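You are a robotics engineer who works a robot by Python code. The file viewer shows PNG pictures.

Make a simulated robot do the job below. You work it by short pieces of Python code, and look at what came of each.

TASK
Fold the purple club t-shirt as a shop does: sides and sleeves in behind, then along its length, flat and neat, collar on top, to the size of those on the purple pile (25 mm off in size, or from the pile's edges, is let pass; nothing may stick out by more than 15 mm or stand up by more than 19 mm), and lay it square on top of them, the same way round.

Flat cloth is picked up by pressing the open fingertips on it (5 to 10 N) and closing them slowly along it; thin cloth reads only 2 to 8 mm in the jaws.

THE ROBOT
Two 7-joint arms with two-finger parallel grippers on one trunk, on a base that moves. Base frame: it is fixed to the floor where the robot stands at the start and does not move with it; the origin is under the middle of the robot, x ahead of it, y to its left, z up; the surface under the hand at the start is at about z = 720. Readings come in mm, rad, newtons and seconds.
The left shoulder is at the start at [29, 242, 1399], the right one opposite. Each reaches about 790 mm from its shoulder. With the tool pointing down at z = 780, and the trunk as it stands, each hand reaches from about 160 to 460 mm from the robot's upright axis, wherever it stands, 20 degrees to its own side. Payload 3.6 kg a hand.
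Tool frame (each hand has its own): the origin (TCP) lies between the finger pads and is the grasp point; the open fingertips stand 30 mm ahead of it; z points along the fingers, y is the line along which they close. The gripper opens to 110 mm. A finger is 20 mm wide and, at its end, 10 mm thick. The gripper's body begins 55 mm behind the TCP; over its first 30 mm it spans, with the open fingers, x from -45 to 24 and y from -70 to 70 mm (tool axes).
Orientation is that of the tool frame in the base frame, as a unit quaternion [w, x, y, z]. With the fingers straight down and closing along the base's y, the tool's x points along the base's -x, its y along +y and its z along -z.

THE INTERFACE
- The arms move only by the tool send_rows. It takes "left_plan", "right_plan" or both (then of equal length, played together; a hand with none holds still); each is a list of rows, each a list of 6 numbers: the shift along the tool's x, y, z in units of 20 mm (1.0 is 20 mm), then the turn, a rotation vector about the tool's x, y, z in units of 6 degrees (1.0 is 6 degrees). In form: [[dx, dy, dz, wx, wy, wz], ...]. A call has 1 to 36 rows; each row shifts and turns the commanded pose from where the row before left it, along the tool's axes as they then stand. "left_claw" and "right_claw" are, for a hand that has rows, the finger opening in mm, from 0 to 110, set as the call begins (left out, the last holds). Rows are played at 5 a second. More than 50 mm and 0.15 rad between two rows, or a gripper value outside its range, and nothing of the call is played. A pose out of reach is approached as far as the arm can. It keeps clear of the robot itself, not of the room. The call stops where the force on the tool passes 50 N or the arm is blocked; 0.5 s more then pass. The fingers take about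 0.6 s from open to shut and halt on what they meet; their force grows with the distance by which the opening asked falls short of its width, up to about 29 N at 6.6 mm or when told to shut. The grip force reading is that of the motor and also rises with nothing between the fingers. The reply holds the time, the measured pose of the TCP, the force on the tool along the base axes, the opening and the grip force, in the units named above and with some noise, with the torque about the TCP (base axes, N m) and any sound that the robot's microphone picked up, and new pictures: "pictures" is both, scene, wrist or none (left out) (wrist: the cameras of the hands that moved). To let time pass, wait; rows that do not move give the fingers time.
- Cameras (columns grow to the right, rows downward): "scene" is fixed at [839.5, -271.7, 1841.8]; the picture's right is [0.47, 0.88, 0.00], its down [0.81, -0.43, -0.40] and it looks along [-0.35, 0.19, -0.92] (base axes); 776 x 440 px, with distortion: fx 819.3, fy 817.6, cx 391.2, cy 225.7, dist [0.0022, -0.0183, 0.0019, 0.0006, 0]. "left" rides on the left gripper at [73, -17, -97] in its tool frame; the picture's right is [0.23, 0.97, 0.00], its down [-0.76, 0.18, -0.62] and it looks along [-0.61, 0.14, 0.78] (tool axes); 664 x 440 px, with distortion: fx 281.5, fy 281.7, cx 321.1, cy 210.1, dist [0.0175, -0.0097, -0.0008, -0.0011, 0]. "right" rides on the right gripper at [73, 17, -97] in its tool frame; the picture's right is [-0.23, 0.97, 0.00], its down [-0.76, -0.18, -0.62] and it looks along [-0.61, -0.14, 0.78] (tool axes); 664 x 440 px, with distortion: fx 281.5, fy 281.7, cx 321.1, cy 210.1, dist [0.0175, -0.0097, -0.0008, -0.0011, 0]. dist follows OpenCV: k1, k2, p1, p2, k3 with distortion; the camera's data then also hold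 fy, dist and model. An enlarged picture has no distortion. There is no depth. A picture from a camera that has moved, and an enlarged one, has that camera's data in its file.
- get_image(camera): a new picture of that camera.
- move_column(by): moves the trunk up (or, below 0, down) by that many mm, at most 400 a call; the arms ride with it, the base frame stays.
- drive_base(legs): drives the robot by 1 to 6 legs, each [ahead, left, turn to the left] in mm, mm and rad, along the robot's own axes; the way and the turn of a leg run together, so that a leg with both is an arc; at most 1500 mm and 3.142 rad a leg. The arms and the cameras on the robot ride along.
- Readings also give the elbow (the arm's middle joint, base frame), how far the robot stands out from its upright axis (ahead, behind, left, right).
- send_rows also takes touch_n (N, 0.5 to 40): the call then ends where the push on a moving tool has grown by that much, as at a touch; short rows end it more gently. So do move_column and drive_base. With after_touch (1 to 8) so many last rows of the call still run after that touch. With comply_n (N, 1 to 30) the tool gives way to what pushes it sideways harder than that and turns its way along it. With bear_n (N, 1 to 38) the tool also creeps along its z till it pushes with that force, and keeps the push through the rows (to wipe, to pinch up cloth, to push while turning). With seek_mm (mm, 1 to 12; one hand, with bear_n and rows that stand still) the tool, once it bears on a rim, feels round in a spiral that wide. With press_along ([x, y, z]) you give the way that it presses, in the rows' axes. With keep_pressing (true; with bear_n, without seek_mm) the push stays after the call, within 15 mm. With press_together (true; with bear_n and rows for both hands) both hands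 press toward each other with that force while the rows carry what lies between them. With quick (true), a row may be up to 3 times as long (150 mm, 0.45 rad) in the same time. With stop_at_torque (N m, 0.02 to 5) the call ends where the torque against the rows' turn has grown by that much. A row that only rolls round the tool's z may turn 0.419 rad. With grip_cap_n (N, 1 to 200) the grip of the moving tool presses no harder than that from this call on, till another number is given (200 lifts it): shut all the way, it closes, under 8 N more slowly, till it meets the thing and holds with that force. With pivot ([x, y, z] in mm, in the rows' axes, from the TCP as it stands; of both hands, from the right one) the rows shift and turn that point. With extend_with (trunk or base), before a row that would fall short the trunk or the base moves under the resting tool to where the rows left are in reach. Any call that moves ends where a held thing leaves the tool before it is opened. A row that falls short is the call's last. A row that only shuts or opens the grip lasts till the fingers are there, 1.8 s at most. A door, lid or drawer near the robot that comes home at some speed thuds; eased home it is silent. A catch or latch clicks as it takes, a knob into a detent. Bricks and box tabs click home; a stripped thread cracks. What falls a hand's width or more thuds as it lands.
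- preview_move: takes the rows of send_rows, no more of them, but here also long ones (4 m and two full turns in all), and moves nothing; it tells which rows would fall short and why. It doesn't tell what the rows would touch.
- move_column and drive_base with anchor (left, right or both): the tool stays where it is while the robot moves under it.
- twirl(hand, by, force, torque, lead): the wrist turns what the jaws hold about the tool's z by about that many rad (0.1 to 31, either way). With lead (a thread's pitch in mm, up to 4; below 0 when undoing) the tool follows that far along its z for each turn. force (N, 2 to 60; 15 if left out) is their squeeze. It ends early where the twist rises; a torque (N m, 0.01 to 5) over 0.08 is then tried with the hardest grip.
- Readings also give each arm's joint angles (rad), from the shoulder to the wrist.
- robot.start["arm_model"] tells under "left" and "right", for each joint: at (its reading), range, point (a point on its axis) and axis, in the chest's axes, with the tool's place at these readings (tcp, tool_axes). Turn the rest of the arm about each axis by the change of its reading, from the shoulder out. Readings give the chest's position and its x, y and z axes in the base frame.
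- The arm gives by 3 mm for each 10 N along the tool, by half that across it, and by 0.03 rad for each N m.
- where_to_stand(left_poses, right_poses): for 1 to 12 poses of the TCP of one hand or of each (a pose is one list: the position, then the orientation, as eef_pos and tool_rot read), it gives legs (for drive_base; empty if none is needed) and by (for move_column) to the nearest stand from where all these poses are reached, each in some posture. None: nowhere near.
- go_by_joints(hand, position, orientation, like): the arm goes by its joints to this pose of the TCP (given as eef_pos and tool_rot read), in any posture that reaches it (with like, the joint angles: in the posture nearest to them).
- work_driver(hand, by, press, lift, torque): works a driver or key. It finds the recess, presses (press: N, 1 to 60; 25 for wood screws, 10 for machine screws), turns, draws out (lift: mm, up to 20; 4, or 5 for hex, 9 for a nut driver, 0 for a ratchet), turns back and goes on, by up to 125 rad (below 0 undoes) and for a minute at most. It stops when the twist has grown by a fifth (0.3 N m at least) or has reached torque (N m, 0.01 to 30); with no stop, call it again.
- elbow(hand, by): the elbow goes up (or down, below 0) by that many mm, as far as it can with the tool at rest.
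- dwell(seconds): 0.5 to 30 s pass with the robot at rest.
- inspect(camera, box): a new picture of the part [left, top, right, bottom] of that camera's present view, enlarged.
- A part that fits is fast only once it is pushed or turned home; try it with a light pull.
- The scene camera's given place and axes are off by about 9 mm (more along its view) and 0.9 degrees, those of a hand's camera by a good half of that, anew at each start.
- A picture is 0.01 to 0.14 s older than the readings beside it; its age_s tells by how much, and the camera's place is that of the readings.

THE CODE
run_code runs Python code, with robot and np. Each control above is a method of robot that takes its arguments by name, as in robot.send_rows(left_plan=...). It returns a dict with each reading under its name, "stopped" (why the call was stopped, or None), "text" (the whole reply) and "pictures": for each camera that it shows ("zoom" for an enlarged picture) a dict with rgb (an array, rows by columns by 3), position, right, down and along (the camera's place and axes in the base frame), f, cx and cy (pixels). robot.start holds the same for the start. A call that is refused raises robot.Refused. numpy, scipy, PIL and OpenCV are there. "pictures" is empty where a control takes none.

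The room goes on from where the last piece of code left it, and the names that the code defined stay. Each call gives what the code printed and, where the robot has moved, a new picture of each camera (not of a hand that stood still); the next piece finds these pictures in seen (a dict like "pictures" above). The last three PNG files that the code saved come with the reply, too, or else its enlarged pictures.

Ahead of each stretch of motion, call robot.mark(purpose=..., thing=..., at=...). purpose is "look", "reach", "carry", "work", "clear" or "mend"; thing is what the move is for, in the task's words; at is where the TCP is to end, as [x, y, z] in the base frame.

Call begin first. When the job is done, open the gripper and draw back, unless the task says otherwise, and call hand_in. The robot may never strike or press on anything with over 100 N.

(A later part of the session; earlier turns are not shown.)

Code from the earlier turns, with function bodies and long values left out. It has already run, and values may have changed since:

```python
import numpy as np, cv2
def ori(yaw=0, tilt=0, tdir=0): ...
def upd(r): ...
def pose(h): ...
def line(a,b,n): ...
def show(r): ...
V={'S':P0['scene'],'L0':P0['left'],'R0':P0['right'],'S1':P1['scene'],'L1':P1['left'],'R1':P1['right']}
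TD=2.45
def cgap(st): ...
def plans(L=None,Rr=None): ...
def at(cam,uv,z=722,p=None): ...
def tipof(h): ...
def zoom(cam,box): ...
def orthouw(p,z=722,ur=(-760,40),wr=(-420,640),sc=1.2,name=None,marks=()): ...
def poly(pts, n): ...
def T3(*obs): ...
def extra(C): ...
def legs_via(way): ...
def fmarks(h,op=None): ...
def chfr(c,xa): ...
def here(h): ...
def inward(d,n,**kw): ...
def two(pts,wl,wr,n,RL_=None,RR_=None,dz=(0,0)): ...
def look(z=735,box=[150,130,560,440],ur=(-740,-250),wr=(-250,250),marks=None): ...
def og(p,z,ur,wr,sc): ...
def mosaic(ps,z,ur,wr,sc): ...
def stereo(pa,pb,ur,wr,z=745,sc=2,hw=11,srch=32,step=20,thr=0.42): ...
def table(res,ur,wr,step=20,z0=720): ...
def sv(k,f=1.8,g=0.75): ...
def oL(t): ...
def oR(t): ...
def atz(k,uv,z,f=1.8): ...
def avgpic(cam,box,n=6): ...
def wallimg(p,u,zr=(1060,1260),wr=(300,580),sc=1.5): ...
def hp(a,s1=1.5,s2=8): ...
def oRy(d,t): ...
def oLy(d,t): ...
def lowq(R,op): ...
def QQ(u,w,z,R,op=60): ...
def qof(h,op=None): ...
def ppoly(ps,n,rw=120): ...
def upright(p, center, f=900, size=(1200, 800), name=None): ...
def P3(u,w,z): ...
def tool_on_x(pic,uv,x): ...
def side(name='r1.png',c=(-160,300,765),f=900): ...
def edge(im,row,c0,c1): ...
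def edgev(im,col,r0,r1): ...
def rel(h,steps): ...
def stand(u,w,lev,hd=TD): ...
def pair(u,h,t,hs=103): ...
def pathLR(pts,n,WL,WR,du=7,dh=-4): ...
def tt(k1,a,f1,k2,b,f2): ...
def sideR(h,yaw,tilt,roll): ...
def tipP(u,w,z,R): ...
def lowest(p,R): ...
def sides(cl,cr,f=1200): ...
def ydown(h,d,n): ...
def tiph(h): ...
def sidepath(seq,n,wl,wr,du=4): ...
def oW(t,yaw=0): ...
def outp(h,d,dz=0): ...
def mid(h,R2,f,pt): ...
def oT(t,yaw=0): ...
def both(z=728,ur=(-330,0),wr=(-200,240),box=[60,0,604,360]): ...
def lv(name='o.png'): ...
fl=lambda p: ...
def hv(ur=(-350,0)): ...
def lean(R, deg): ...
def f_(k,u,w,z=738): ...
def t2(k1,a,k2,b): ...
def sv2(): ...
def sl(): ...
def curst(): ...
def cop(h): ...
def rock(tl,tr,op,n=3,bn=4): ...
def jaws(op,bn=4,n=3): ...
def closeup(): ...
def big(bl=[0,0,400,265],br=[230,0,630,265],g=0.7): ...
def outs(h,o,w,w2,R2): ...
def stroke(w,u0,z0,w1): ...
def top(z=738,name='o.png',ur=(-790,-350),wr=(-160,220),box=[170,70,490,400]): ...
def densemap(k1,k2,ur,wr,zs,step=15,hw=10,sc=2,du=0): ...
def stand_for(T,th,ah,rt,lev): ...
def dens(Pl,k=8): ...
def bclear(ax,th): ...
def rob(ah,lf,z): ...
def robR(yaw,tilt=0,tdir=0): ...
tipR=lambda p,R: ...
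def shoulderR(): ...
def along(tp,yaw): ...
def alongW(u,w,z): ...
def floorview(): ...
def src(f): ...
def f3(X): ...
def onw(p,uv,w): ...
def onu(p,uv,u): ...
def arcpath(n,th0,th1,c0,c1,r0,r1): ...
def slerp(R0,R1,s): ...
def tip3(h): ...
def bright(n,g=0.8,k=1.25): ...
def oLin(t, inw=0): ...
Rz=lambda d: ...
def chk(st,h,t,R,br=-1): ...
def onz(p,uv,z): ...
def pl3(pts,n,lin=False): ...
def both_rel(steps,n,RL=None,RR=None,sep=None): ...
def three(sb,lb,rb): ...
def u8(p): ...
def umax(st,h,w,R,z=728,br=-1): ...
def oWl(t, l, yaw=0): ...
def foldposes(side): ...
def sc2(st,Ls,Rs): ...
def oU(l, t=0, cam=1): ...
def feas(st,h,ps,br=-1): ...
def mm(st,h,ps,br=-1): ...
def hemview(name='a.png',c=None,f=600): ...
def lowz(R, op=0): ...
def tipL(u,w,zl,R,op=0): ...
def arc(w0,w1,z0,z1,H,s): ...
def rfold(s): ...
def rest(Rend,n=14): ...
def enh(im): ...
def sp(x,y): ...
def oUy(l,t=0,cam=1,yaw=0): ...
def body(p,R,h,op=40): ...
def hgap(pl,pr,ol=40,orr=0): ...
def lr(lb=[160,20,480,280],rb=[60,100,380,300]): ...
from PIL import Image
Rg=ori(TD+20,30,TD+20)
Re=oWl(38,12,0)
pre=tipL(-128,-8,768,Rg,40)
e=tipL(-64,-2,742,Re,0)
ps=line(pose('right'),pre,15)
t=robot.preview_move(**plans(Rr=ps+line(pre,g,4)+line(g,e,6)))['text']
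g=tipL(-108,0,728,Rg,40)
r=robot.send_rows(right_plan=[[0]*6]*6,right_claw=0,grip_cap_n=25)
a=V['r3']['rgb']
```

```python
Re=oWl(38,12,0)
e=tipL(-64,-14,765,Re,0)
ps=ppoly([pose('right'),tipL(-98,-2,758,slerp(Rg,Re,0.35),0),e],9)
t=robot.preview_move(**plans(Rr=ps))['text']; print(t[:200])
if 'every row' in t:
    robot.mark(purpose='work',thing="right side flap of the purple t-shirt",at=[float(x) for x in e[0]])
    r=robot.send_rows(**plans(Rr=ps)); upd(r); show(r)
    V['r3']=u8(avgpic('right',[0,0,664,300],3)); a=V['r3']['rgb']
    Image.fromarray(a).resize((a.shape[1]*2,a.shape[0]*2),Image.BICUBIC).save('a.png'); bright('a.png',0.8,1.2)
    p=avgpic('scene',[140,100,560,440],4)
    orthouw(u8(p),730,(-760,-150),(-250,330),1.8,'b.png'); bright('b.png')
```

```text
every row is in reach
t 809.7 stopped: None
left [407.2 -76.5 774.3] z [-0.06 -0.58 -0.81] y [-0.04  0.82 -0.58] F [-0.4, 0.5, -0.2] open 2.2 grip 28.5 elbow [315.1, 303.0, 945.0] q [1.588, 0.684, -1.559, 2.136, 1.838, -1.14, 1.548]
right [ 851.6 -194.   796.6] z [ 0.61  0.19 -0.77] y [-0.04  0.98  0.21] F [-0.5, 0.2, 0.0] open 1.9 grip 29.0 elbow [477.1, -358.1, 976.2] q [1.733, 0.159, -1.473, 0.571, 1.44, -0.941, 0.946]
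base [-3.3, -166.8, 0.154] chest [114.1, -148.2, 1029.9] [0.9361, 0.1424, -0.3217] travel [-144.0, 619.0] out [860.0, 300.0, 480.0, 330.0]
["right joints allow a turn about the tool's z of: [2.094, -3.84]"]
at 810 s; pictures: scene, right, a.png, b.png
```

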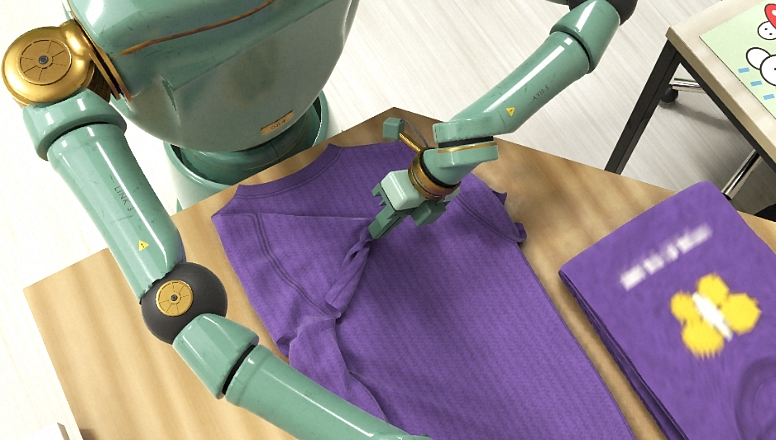

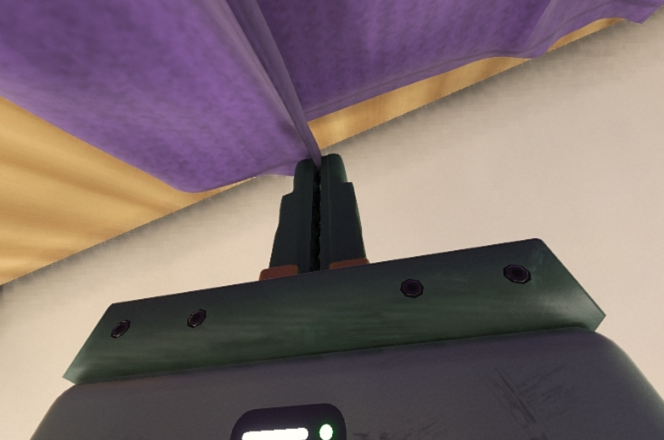

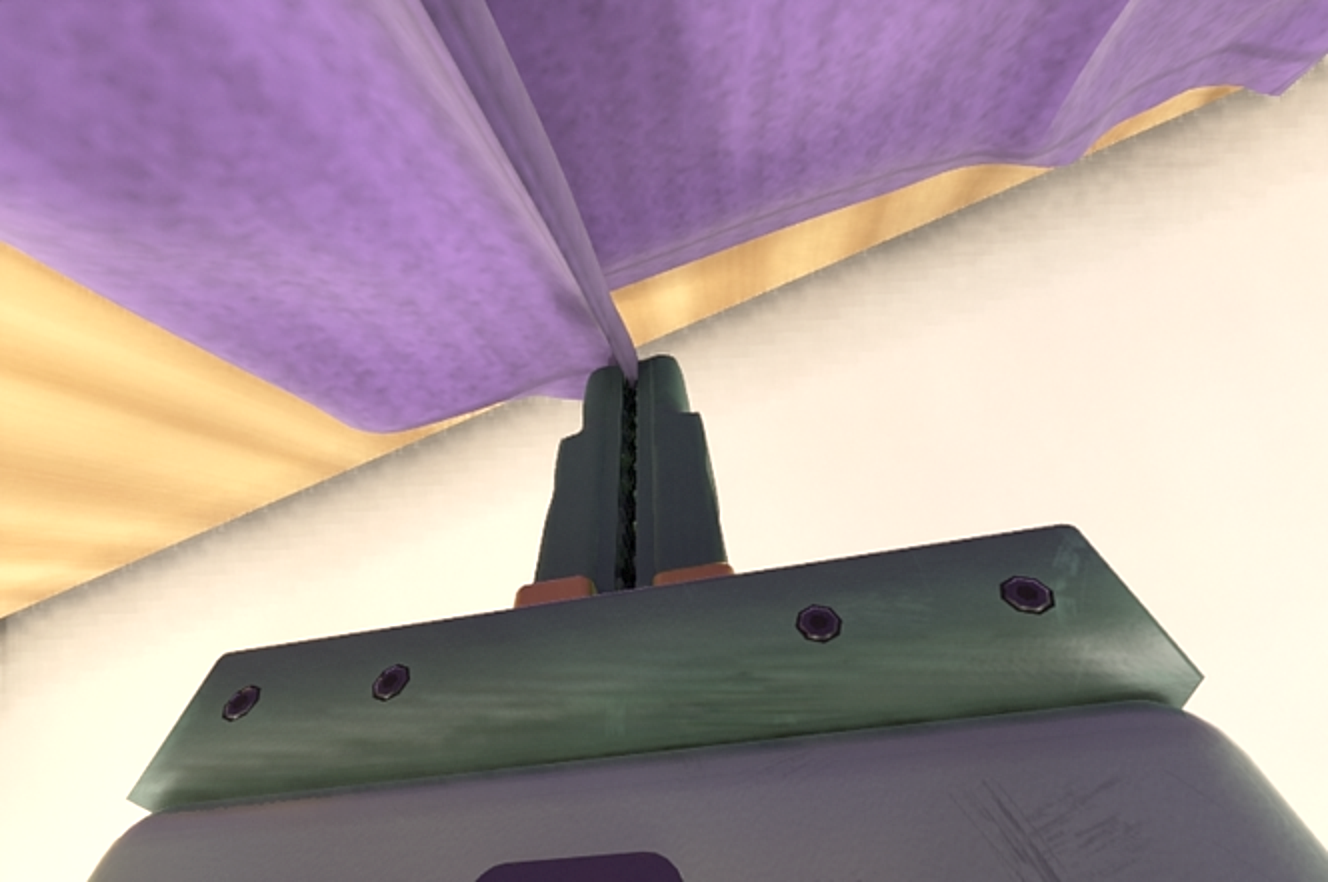

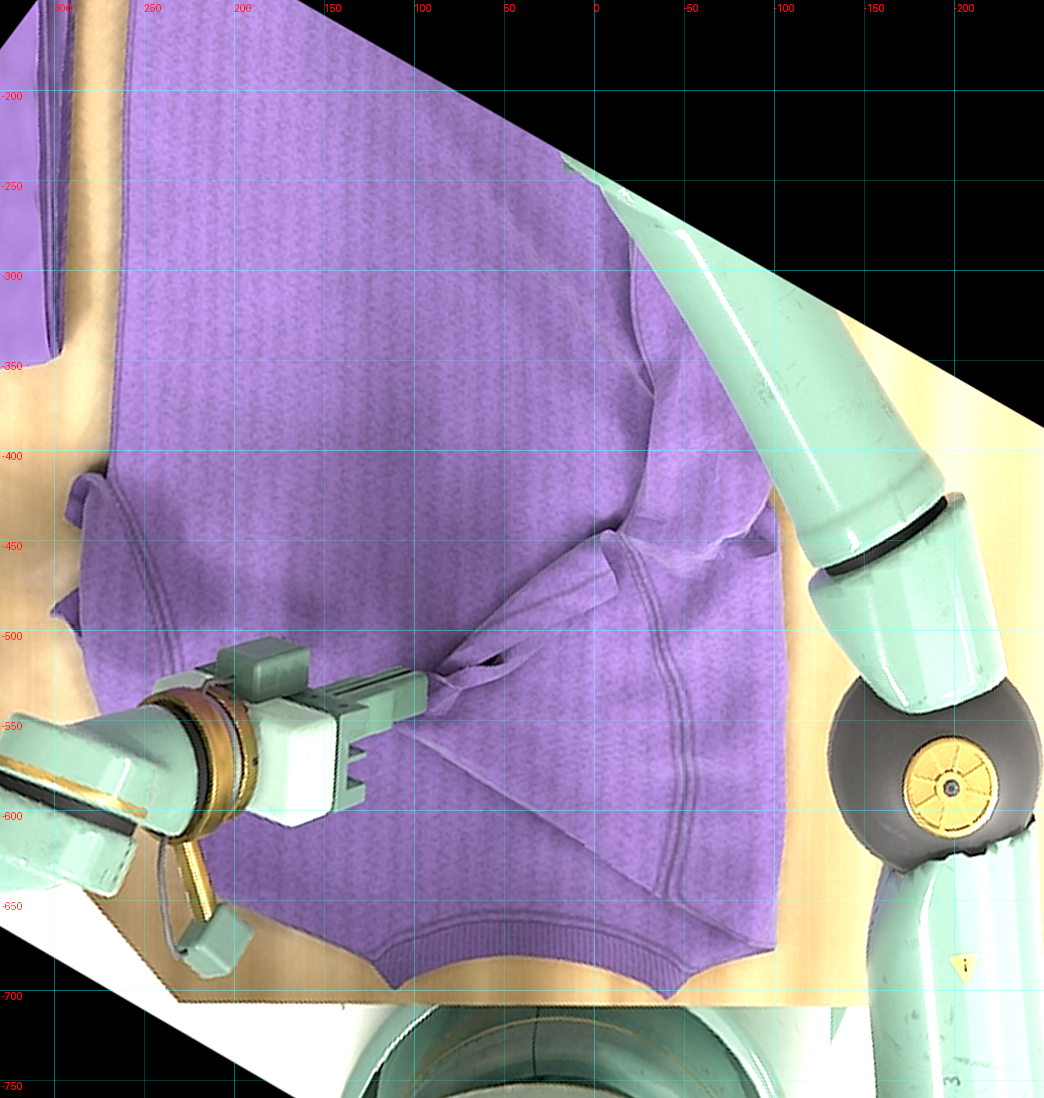

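```python
e=tipL(-47,-10,762,oWl(41,14,0),0)
ps=line(pose('right'),e,4)
t=robot.preview_move(**plans(Rr=ps))['text']; print(t[:200], lowest(*e))
if 'every row' in t:
    r=robot.send_rows(**plans(Rr=ps)); upd(r); show(r)
    p=avgpic('scene',[230,200,440,440],5); V['s']=u8(p); a=V['s']['rgb']
    Image.fromarray(a).resize((int(a.shape[1]*1.7),int(a.shape[0]*1.7)),Image.BICUBIC).save('a.png'); bright('a.png')
    V['l']=u8(avgpic('left',[80,60,360,270],4)); a=V['l']['rgb']
    Image.fromarray(a).resize((int(a.shape[1]*1.7),int(a.shape[0]*1.7)),Image.BICUBIC).save('b.png'); bright('b.png',0.9,1.1)
```

```text
every row is in reach [[-121.0, -90.0, 801.0], [-141.0, -95.0, 823.0]]
t 811.1 stopped: None
left [407.1 -76.5 774.4] z [-0.06 -0.58 -0.81] y [-0.04  0.82 -0.58] F [-0.3, 0.6, -0.2] open 2.2 grip 29.1 elbow [314.9, 304.1, 945.1] q [1.592, 0.684, -1.557, 2.138, 1.838, -1.141, 1.55]
right [ 867.1 -188.4  792.4] z [ 0.65  0.21 -0.73] y [-0.04  0.97  0.24] F [-0.6, 0.0, -0.1] open 1.9 grip 28.6 elbow [465.9, -297.9, 977.0] q [1.735, -0.038, -1.414, 0.155, 1.56, -0.799, 0.618]
base [-3.3, -166.9, 0.154] chest [114.3, -148.1, 1029.3] [0.9358, 0.1423, -0.3224] travel [-144.0, 619.0] out [880.0, 300.0, 480.0, 300.0]
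["right joints allow a turn about the tool's z of: [2.443, -3.665]"]
at 811 s; pictures: scene, right, a.png, b.png
```

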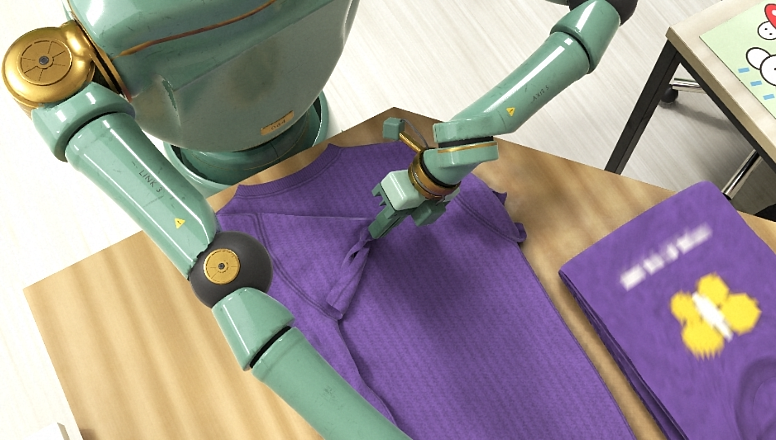

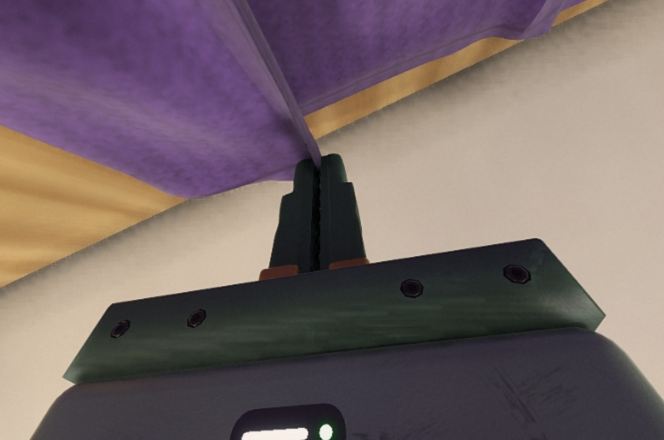

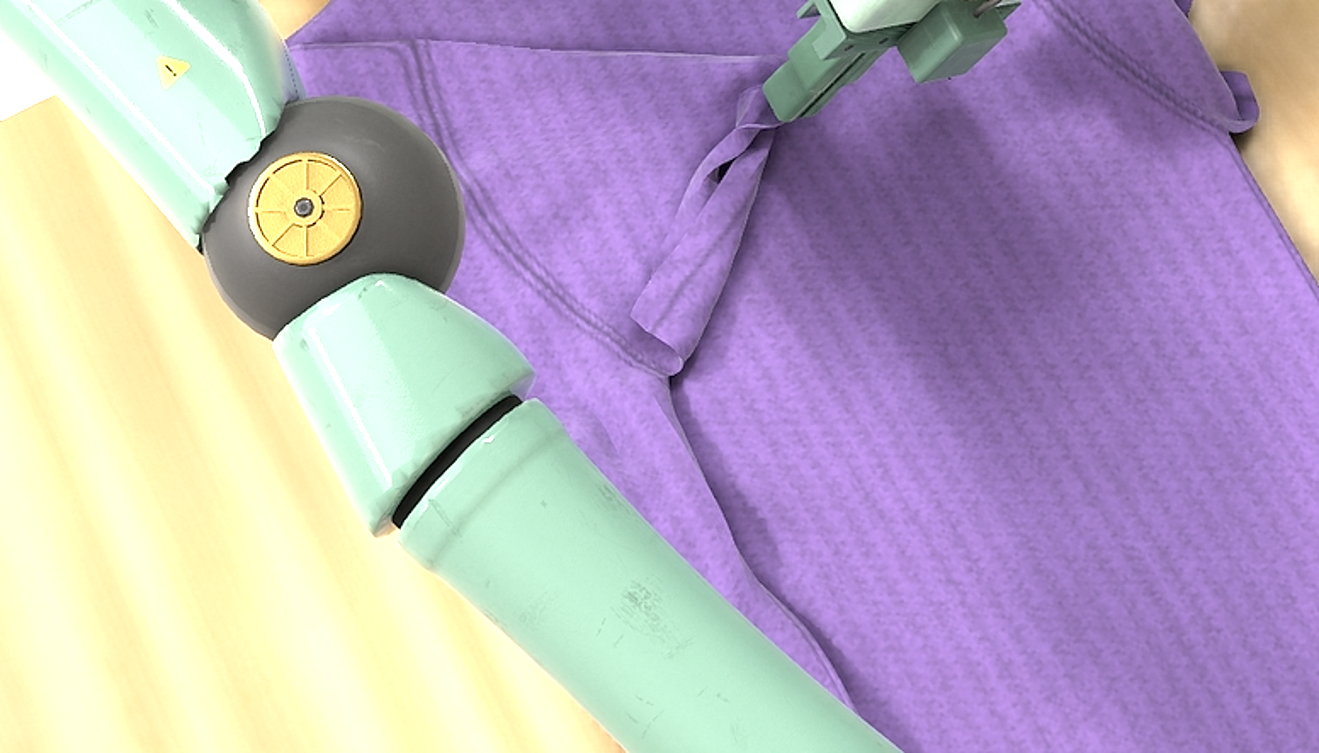

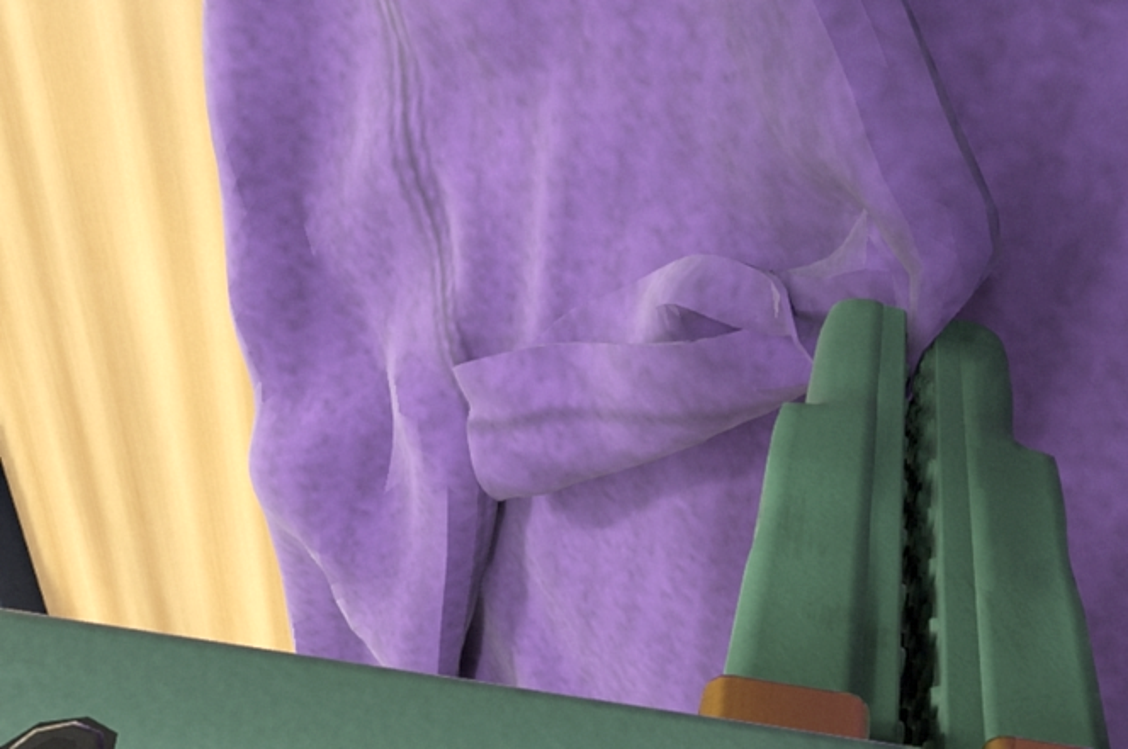

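```python
Rx=oWl(40,6,0)
e=tipL(-60,-17,735,Rx,0)
ps=line(pose('right'),e,5)
ps2=ppoly([e,tipL(-61,-2,737,Rx,22),tipL(-72,18,765,oWl(38,6,0),22),tipL(-130,10,830,oWl(25,3,0),22)],10)
t=robot.preview_move(**plans(Rr=ps+ps2))['text']; print(t[:300], lowest(*e))
if 'every row' in t:
    r=robot.send_rows(**plans(Rr=ps)); upd(r)
    robot.mark(purpose='clear',thing="right side flap of the purple t-shirt",at=[float(x) for x in ps2[-1][0]])
    pl=plans(Rr=[pose('right')]*2+ps2)
    r=robot.send_rows(right_claw=22,**pl); upd(r); show(r)
    V['r']=u8(avgpic('right',[0,0,664,300],4)); a=V['r']['rgb']
    orthouw(V['r'],732,(-330,20),(-200,200),2.4,'b.png'); bright('b.png',0.85,1.15)
```

```text
every row is in reach [[-133.0, -92.0, 785.0], [-133.0, 47.0, 799.0]]
t 815.6 stopped: None
left [407.2 -76.5 774.3] z [-0.06 -0.58 -0.81] y [-0.04  0.82 -0.58] F [-0.2, 0.6, -0.2] open 2.2 grip 29.1 elbow [314.9, 303.0, 944.8] q [1.588, 0.684, -1.559, 2.135, 1.838, -1.14, 1.548]
right [ 791.  -169.2  862.6] z [ 0.42  0.06 -0.9 ] y [-0.04  1.    0.05] F [0.3, -0.2, 0.0] open 22.1 grip 0.1 elbow [479.8, -357.0, 1021.2] q [1.878, 0.155, -1.463, 0.763, 1.66, -1.51, 1.199]
base [-3.3, -166.8, 0.154] chest [114.1, -148.2, 1030.1] [0.9361, 0.1424, -0.3216] travel [-144.0, 619.0] out [800.0, 300.0, 480.0, 330.0]
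["right joints allow a turn about the tool's z of: [1.745, -4.189]"]
at 816 s; pictures: scene, right, b.png
```

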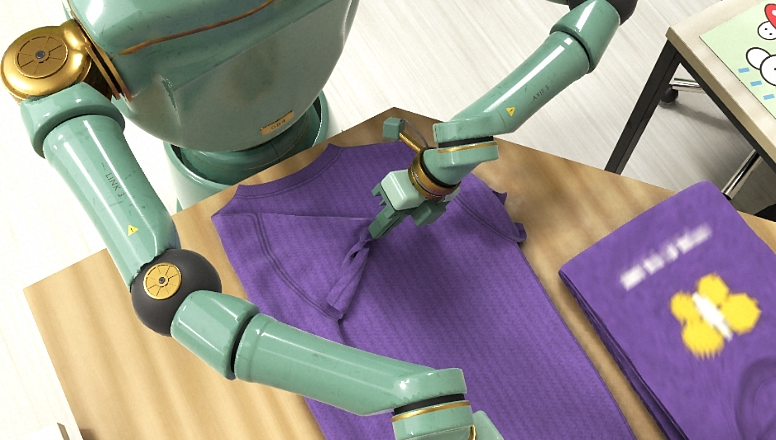

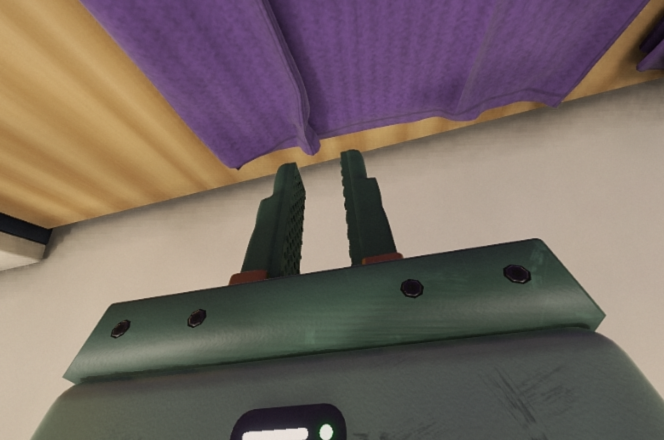

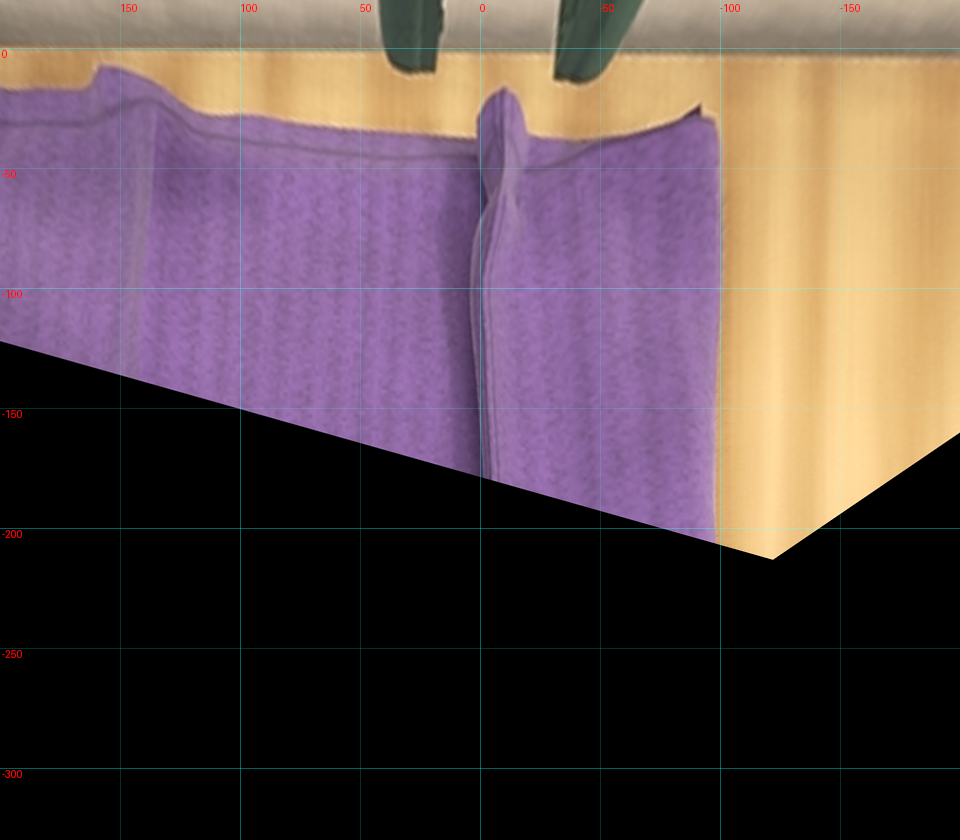

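```python
RLs=oWl(-5,-35,0)
a=tipL(-523,103,733,RLs,0)
L=line(pose('left'),a,3)
Rr=ppoly([pose('right'),tipP(-250,-60,870,oWl(12,3,10)),tipP(-400,-150,860,oWl(0,8,30))],17)
L2=[a]+ppoly([a,tipL(-520,120,736,RLs,22),tipL(-515,150,765,RLs,22),tipP(-500,200,850,oWl(-5,-25,0))],13)
t=robot.preview_move(**plans(L=L+L2,Rr=Rr))['text']; print(t[:300], lowest(*a), min(hgap(x,y) for x,y in zip(L+L2,Rr)))
if 'every row' in t:
    robot.mark(purpose='clear',thing="right sleeve of the purple t-shirt",at=[float(x) for x in L2[-1][0]])
    r=robot.send_rows(**plans(L=L)); upd(r)
    Rr=ppoly([pose('right'),tipP(-250,-60,870,oWl(12,3,10)),tipP(-400,-150,860,oWl(0,8,30))],15)
    r=robot.send_rows(left_claw=22,right_claw=40,**plans(L=[pose('left')]+L2,Rr=Rr)); upd(r); show(r)
    p=avgpic('scene',[140,100,560,440],4)
    orthouw(u8(p),732,(-760,-150),(-250,330),1.8,'b.png'); bright('b.png')
```

```text
every row is in reach [[-471.0, 207.0, 765.0], [-540.0, 210.0, 770.0]] 195.1430644635752
t 820.1 stopped: None
left [427.9  20.3 877.7] z [-0.07 -0.42 -0.9 ] y [-0.04  0.91 -0.42] F [-0.4, 0.5, -0.2] open 22.2 grip 0.2 elbow [285.0, 343.2, 1031.8] q [1.922, 0.864, -1.513, 2.112, 2.339, -1.517, 1.536]
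right [ 540.8 -342.   889.2] z [-0.01  0.14 -0.99] y [-0.54  0.83  0.13] F [0.2, 0.0, -0.1] open 40.0 grip 0.0 elbow [385.8, -609.0, 1033.9] q [1.93, 1.044, -1.435, 1.984, 2.354, -1.939, 1.168]
base [-3.3, -166.8, 0.156] chest [113.9, -148.2, 1030.4] [0.9362, 0.1425, -0.3212] travel [-144.0, 619.0] out [560.0, 300.0, 520.0, 560.0]
["left joints allow a turn about the tool's z of: [5.411, -2.269]", "right joints allow a turn about the tool's z of: [2.269, -4.712]"]
at 820 s; pictures: scene, right, left, b.png
```

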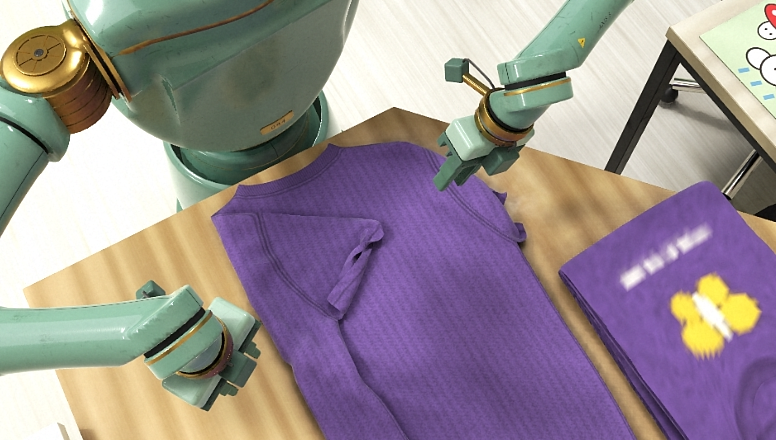

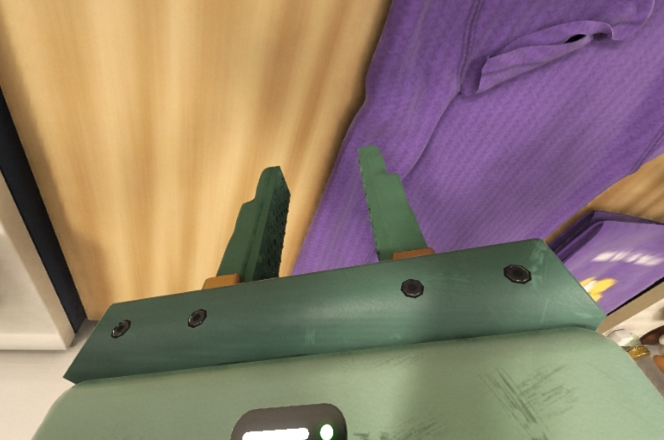

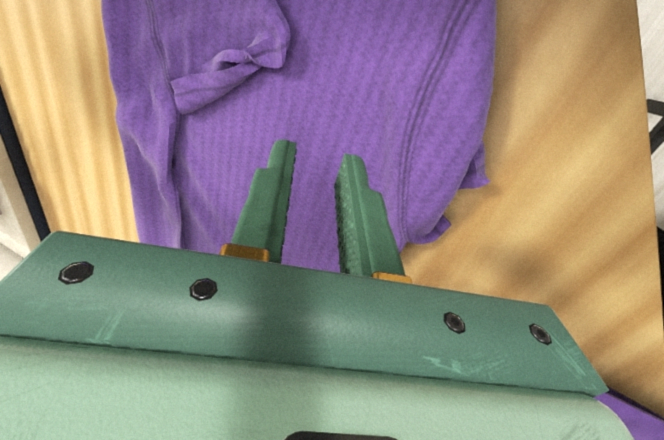

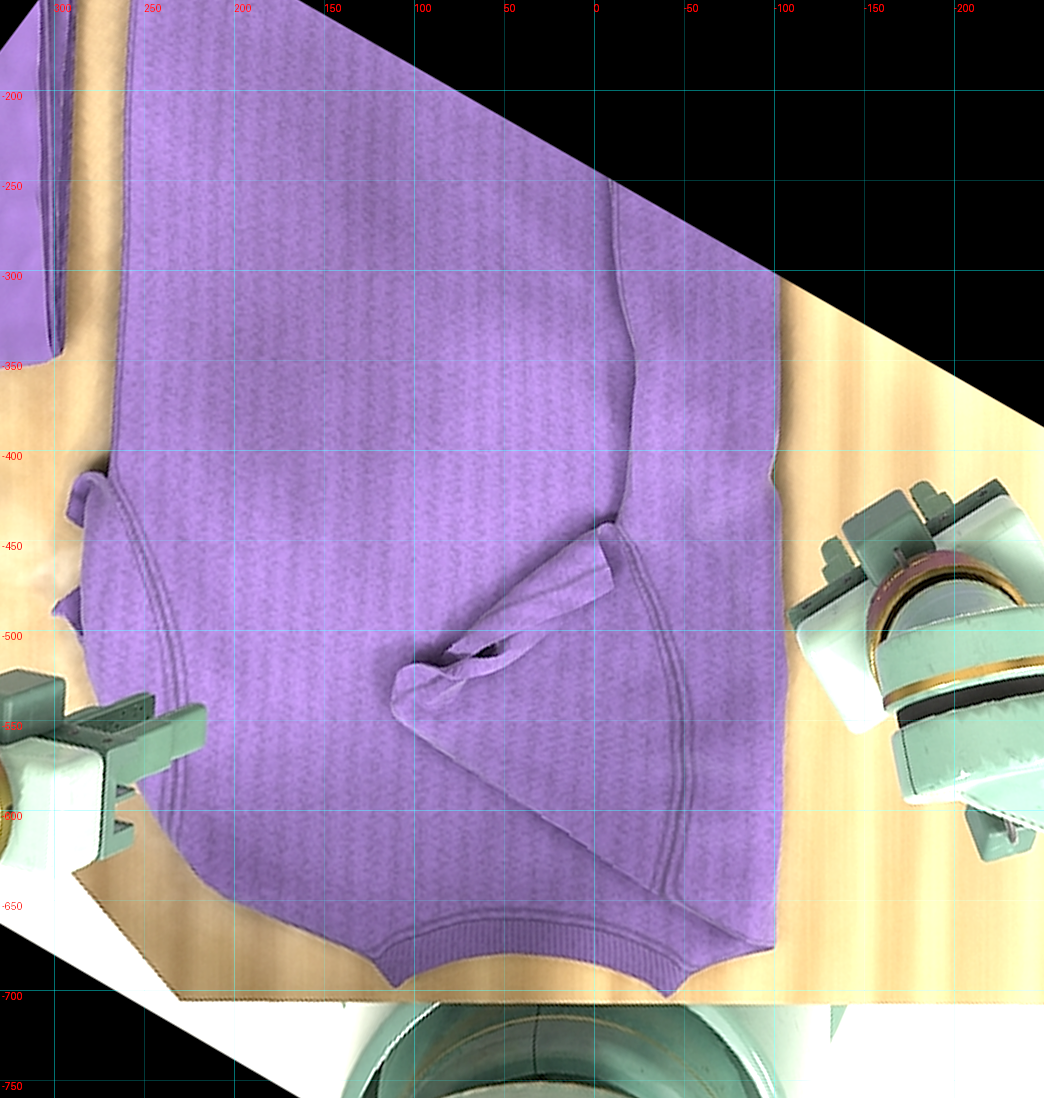

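```python
V['s']=u8(avgpic('scene',[300,200,410,330],6)); V['l']=u8(avgpic('left',[140,0,320,130],6)); V['r']=u8(avgpic('right',[440,0,664,130],6))
for k,n in (('s','a.png'),('l','b.png'),('r','c.png')):
    a=V[k]['rgb']; Image.fromarray(a).resize((a.shape[1]*2,a.shape[0]*2),Image.BICUBIC).save(n); bright(n,0.85,1.15)
```

```text
at 820 s; pictures: a.png, b.png, c.png
```

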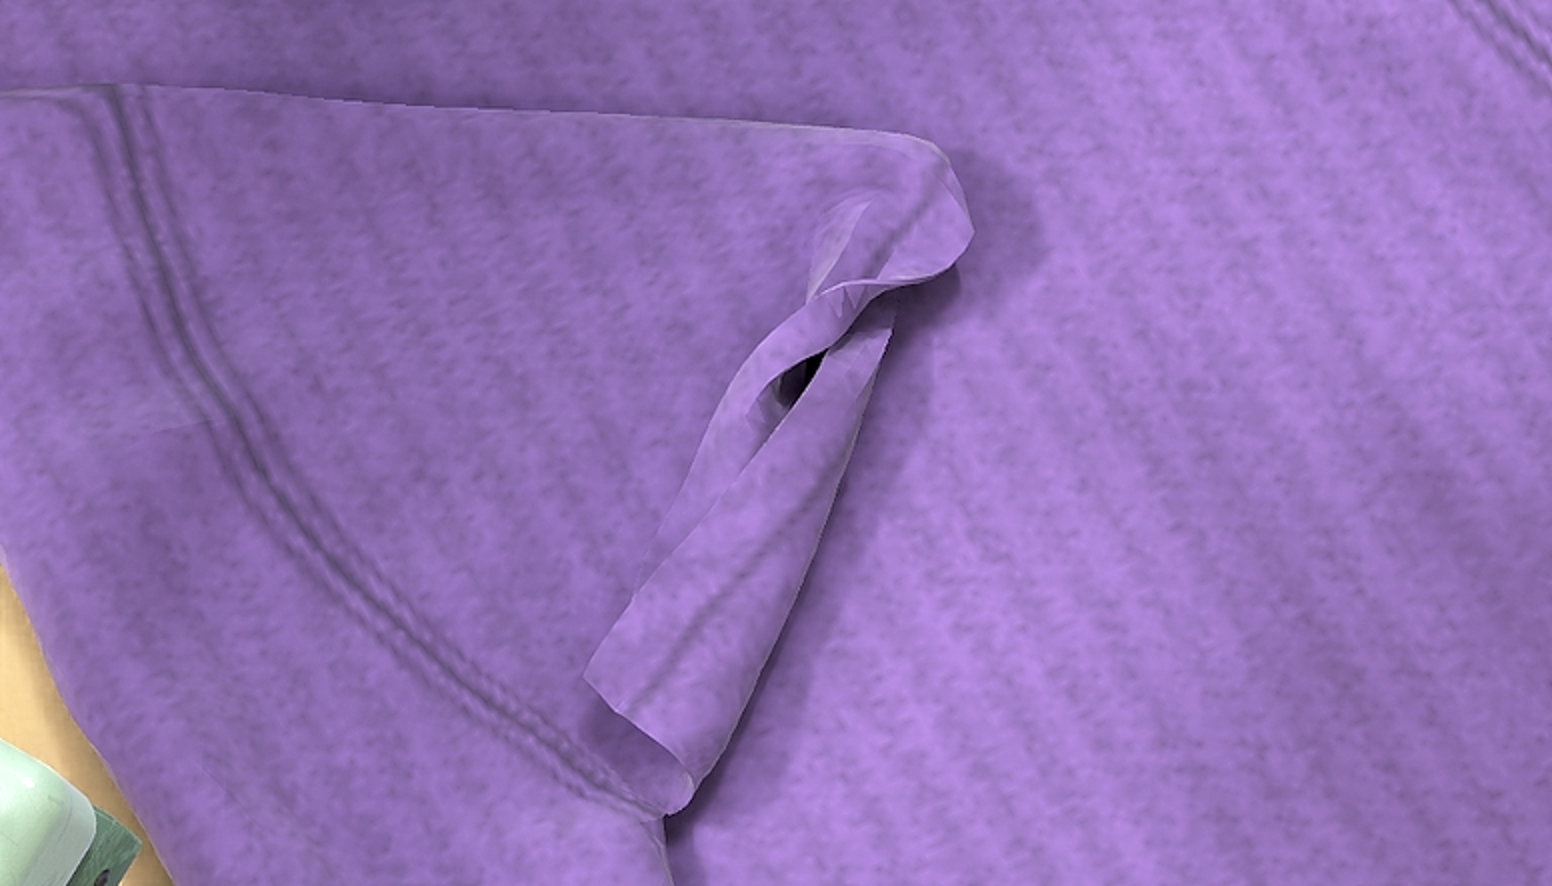

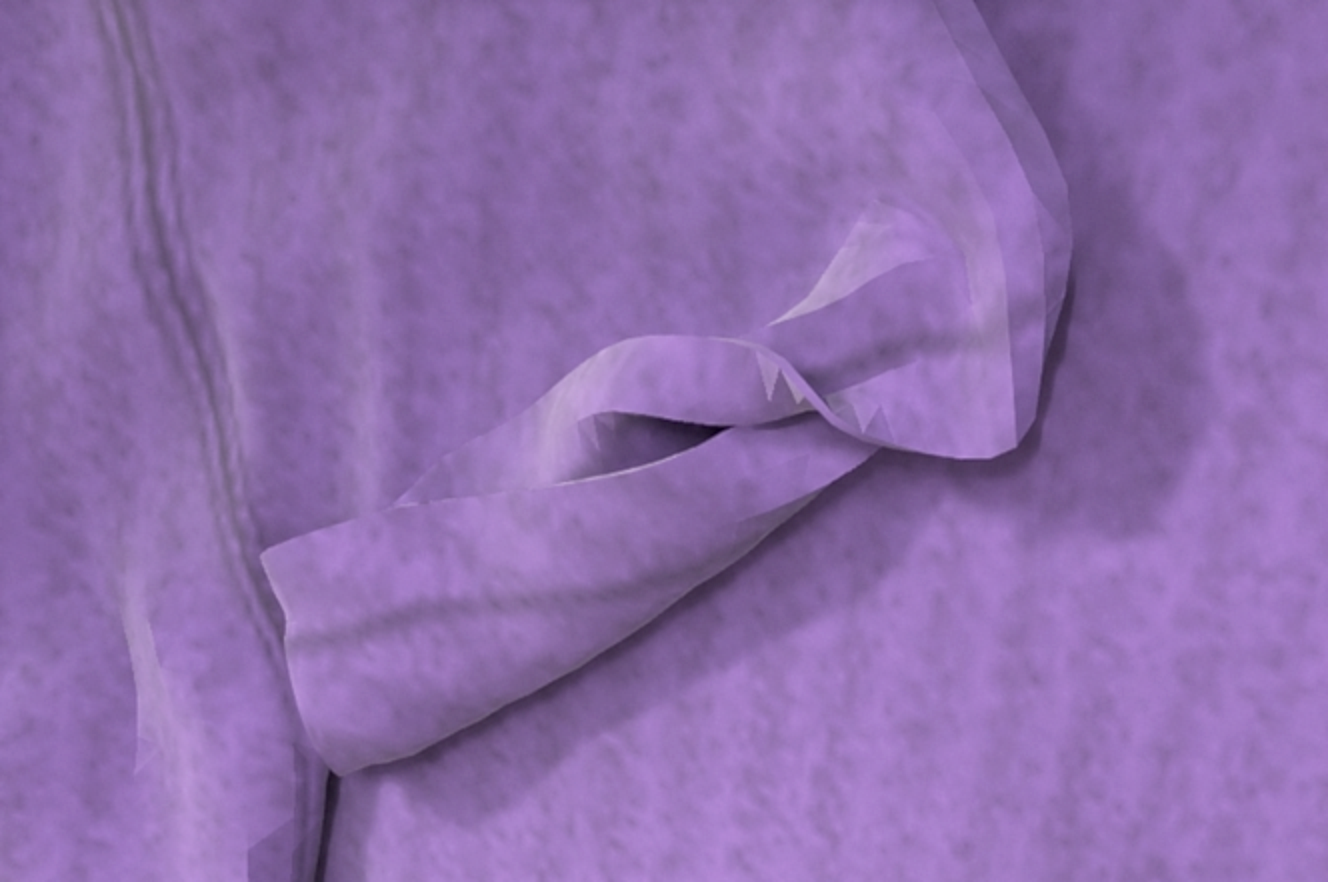

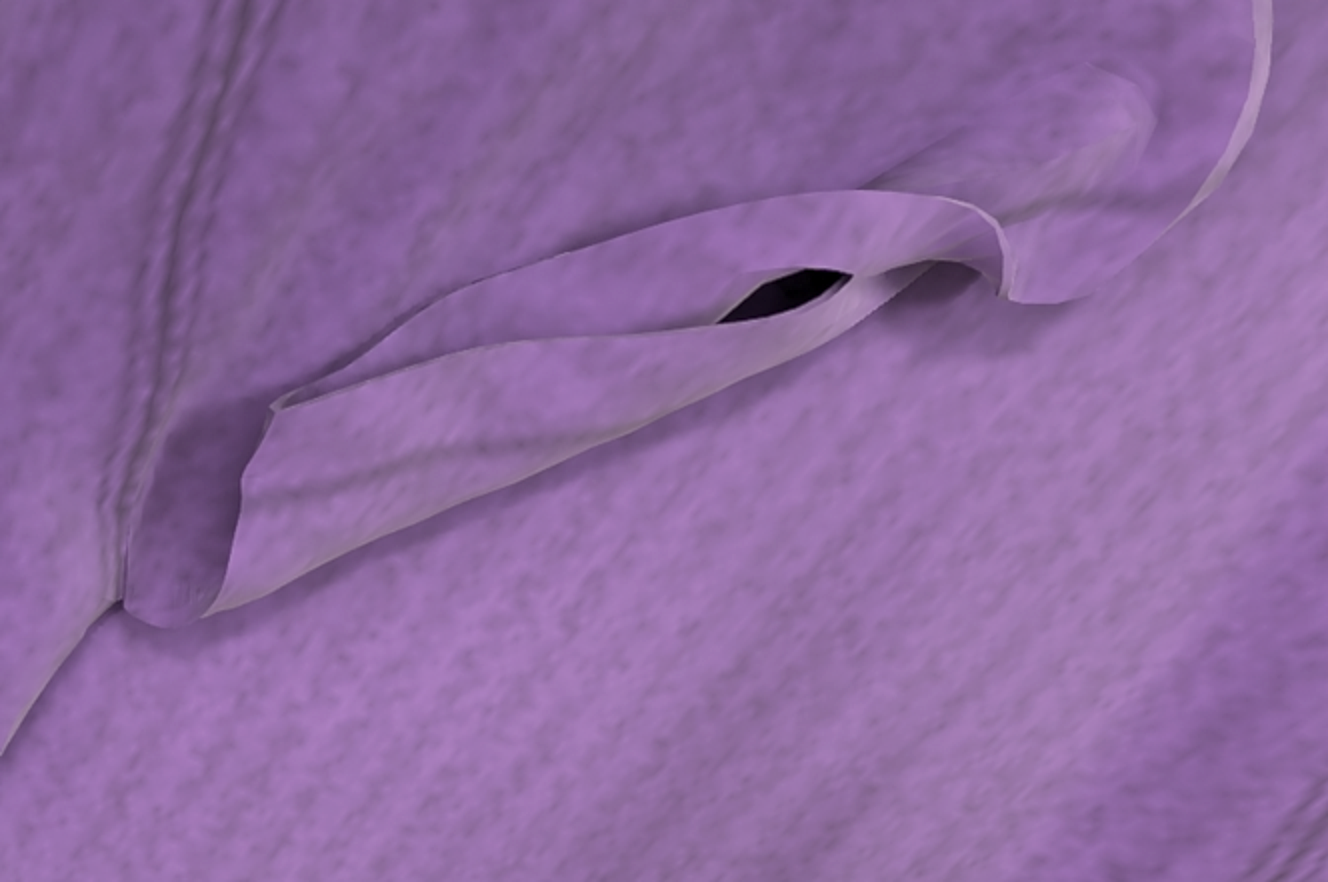

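```python
print('corner',tt('s',(584,676),2,'l',(261,555),2),tt('r',(272,407),2,'l',(261,555),2),tt('s',(584,676),2,'r',(272,407),2))
print('armpit',tt('s',(665,818),2,'r',(122,600),2))
print('slit',tt('s',(826,352),2,'l',(732,428),2),tt('r',(852,275),2,'l',(732,428),2))
print('topcorner',tt('s',(972,232),2,'l',(1017,447),2))
for z in (735,):
    print([np.round(f3(onz(V['s'],np.array(q)/2,z))).tolist() for q in [(700,785),(800,600),(890,330)]])
```

```text
corner ([-472.9, -10.4, 737.3], [[1.7, 1.0], [-1.7, -2.9]]) ([-470.9, -6.6, 740.3], [[3.2, -9.3], [0.5, 8.7]]) ([-469.2, -12.1, 749.1], [[0.0, 1.2], [2.0, -1.2]])
armpit ([-438.2, -10.6, 738.4], [[0.1, -1.1], [-1.4, 0.8]])
slit ([-512.0, 68.8, 734.6], [[2.4, 1.3], [-2.3, -4.8]]) ([-509.6, 72.7, 738.5], [[4.9, -8.8], [0.3, 9.4]])
topcorner ([-520.9, 110.0, 733.2], [[3.1, 1.5], [-2.7, -6.1]])
[[-442.0, -1.0, 735.0], [-467.0, 36.0, 735.0], [-510.0, 82.0, 735.0]]
at 820 s; pictures: none, as the robot has not moved
```

```python
Rs=oWl(0,8,32)
a=tipL(-500,-22,731.5,Rs,0); b=tipL(-452,16,731.5,Rs,0); c=tipL(-412,48,733,Rs,0); d=tipL(-385,60,790,Rs,0)
ps=ppoly([pose('right'),tipL(-495,-50,790,Rs,0),tipL(-503,-25,750,Rs,0),a],12)
ps2=line(a,b,4)+ppoly([b,c,tipL(-395,58,750,Rs,0),d,tipP(-330,-60,870,oWl(5,8,25))],14)
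t=robot.preview_move(**plans(Rr=ps+ps2))['text']; print(t[:300], min(hgap(pose('left'),y) for y in ps+ps2))
if 'every row' in t:
    robot.mark(purpose='work',thing="cuff of the right sleeve",at=[float(x) for x in c[0]])
    r=robot.send_rows(right_claw=0,**plans(Rr=ps+ps2)); upd(r); show(r)
    V['l']=u8(avgpic('left',[80,0,360,200],4)); a_=V['l']['rgb']
    Image.fromarray(a_).resize((a_.shape[1]*2,a_.shape[0]*2),Image.BICUBIC).save('a.png'); bright('a.png',0.9,1.1)
    p=avgpic('scene',[140,100,560,440],4)
    orthouw(u8(p),732,(-760,-150),(-250,330),1.8,'b.png'); bright('b.png')
```

```text
every row is in reach 75.83559624494632
t 826.4 stopped: None
left [427.9  20.2 877.5] z [-0.07 -0.42 -0.9 ] y [-0.04  0.91 -0.42] F [-0.2, 0.4, -0.3] open 22.2 grip 0.0 elbow [285.0, 343.2, 1031.8] q [1.92, 0.864, -1.513, 2.112, 2.337, -1.517, 1.534]
right [ 604.1 -250.4  900. ] z [ 0.08  0.15 -0.99] y [-0.46  0.88  0.09] F [0.3, 0.3, -0.3] open 0.0 grip 0.1 elbow [447.1, -526.9, 1040.2] q [1.941, 0.714, -1.433, 1.714, 2.22, -1.897, 1.288]
base [-3.3, -166.8, 0.156] chest [113.9, -148.2, 1030.9] [0.9364, 0.1425, -0.3206] travel [-144.0, 619.0] out [630.0, 300.0, 520.0, 490.0]
["right joints allow a turn about the tool's z of: [2.269, -4.887]"]
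at 826 s; pictures: scene, right, a.png, b.png
```

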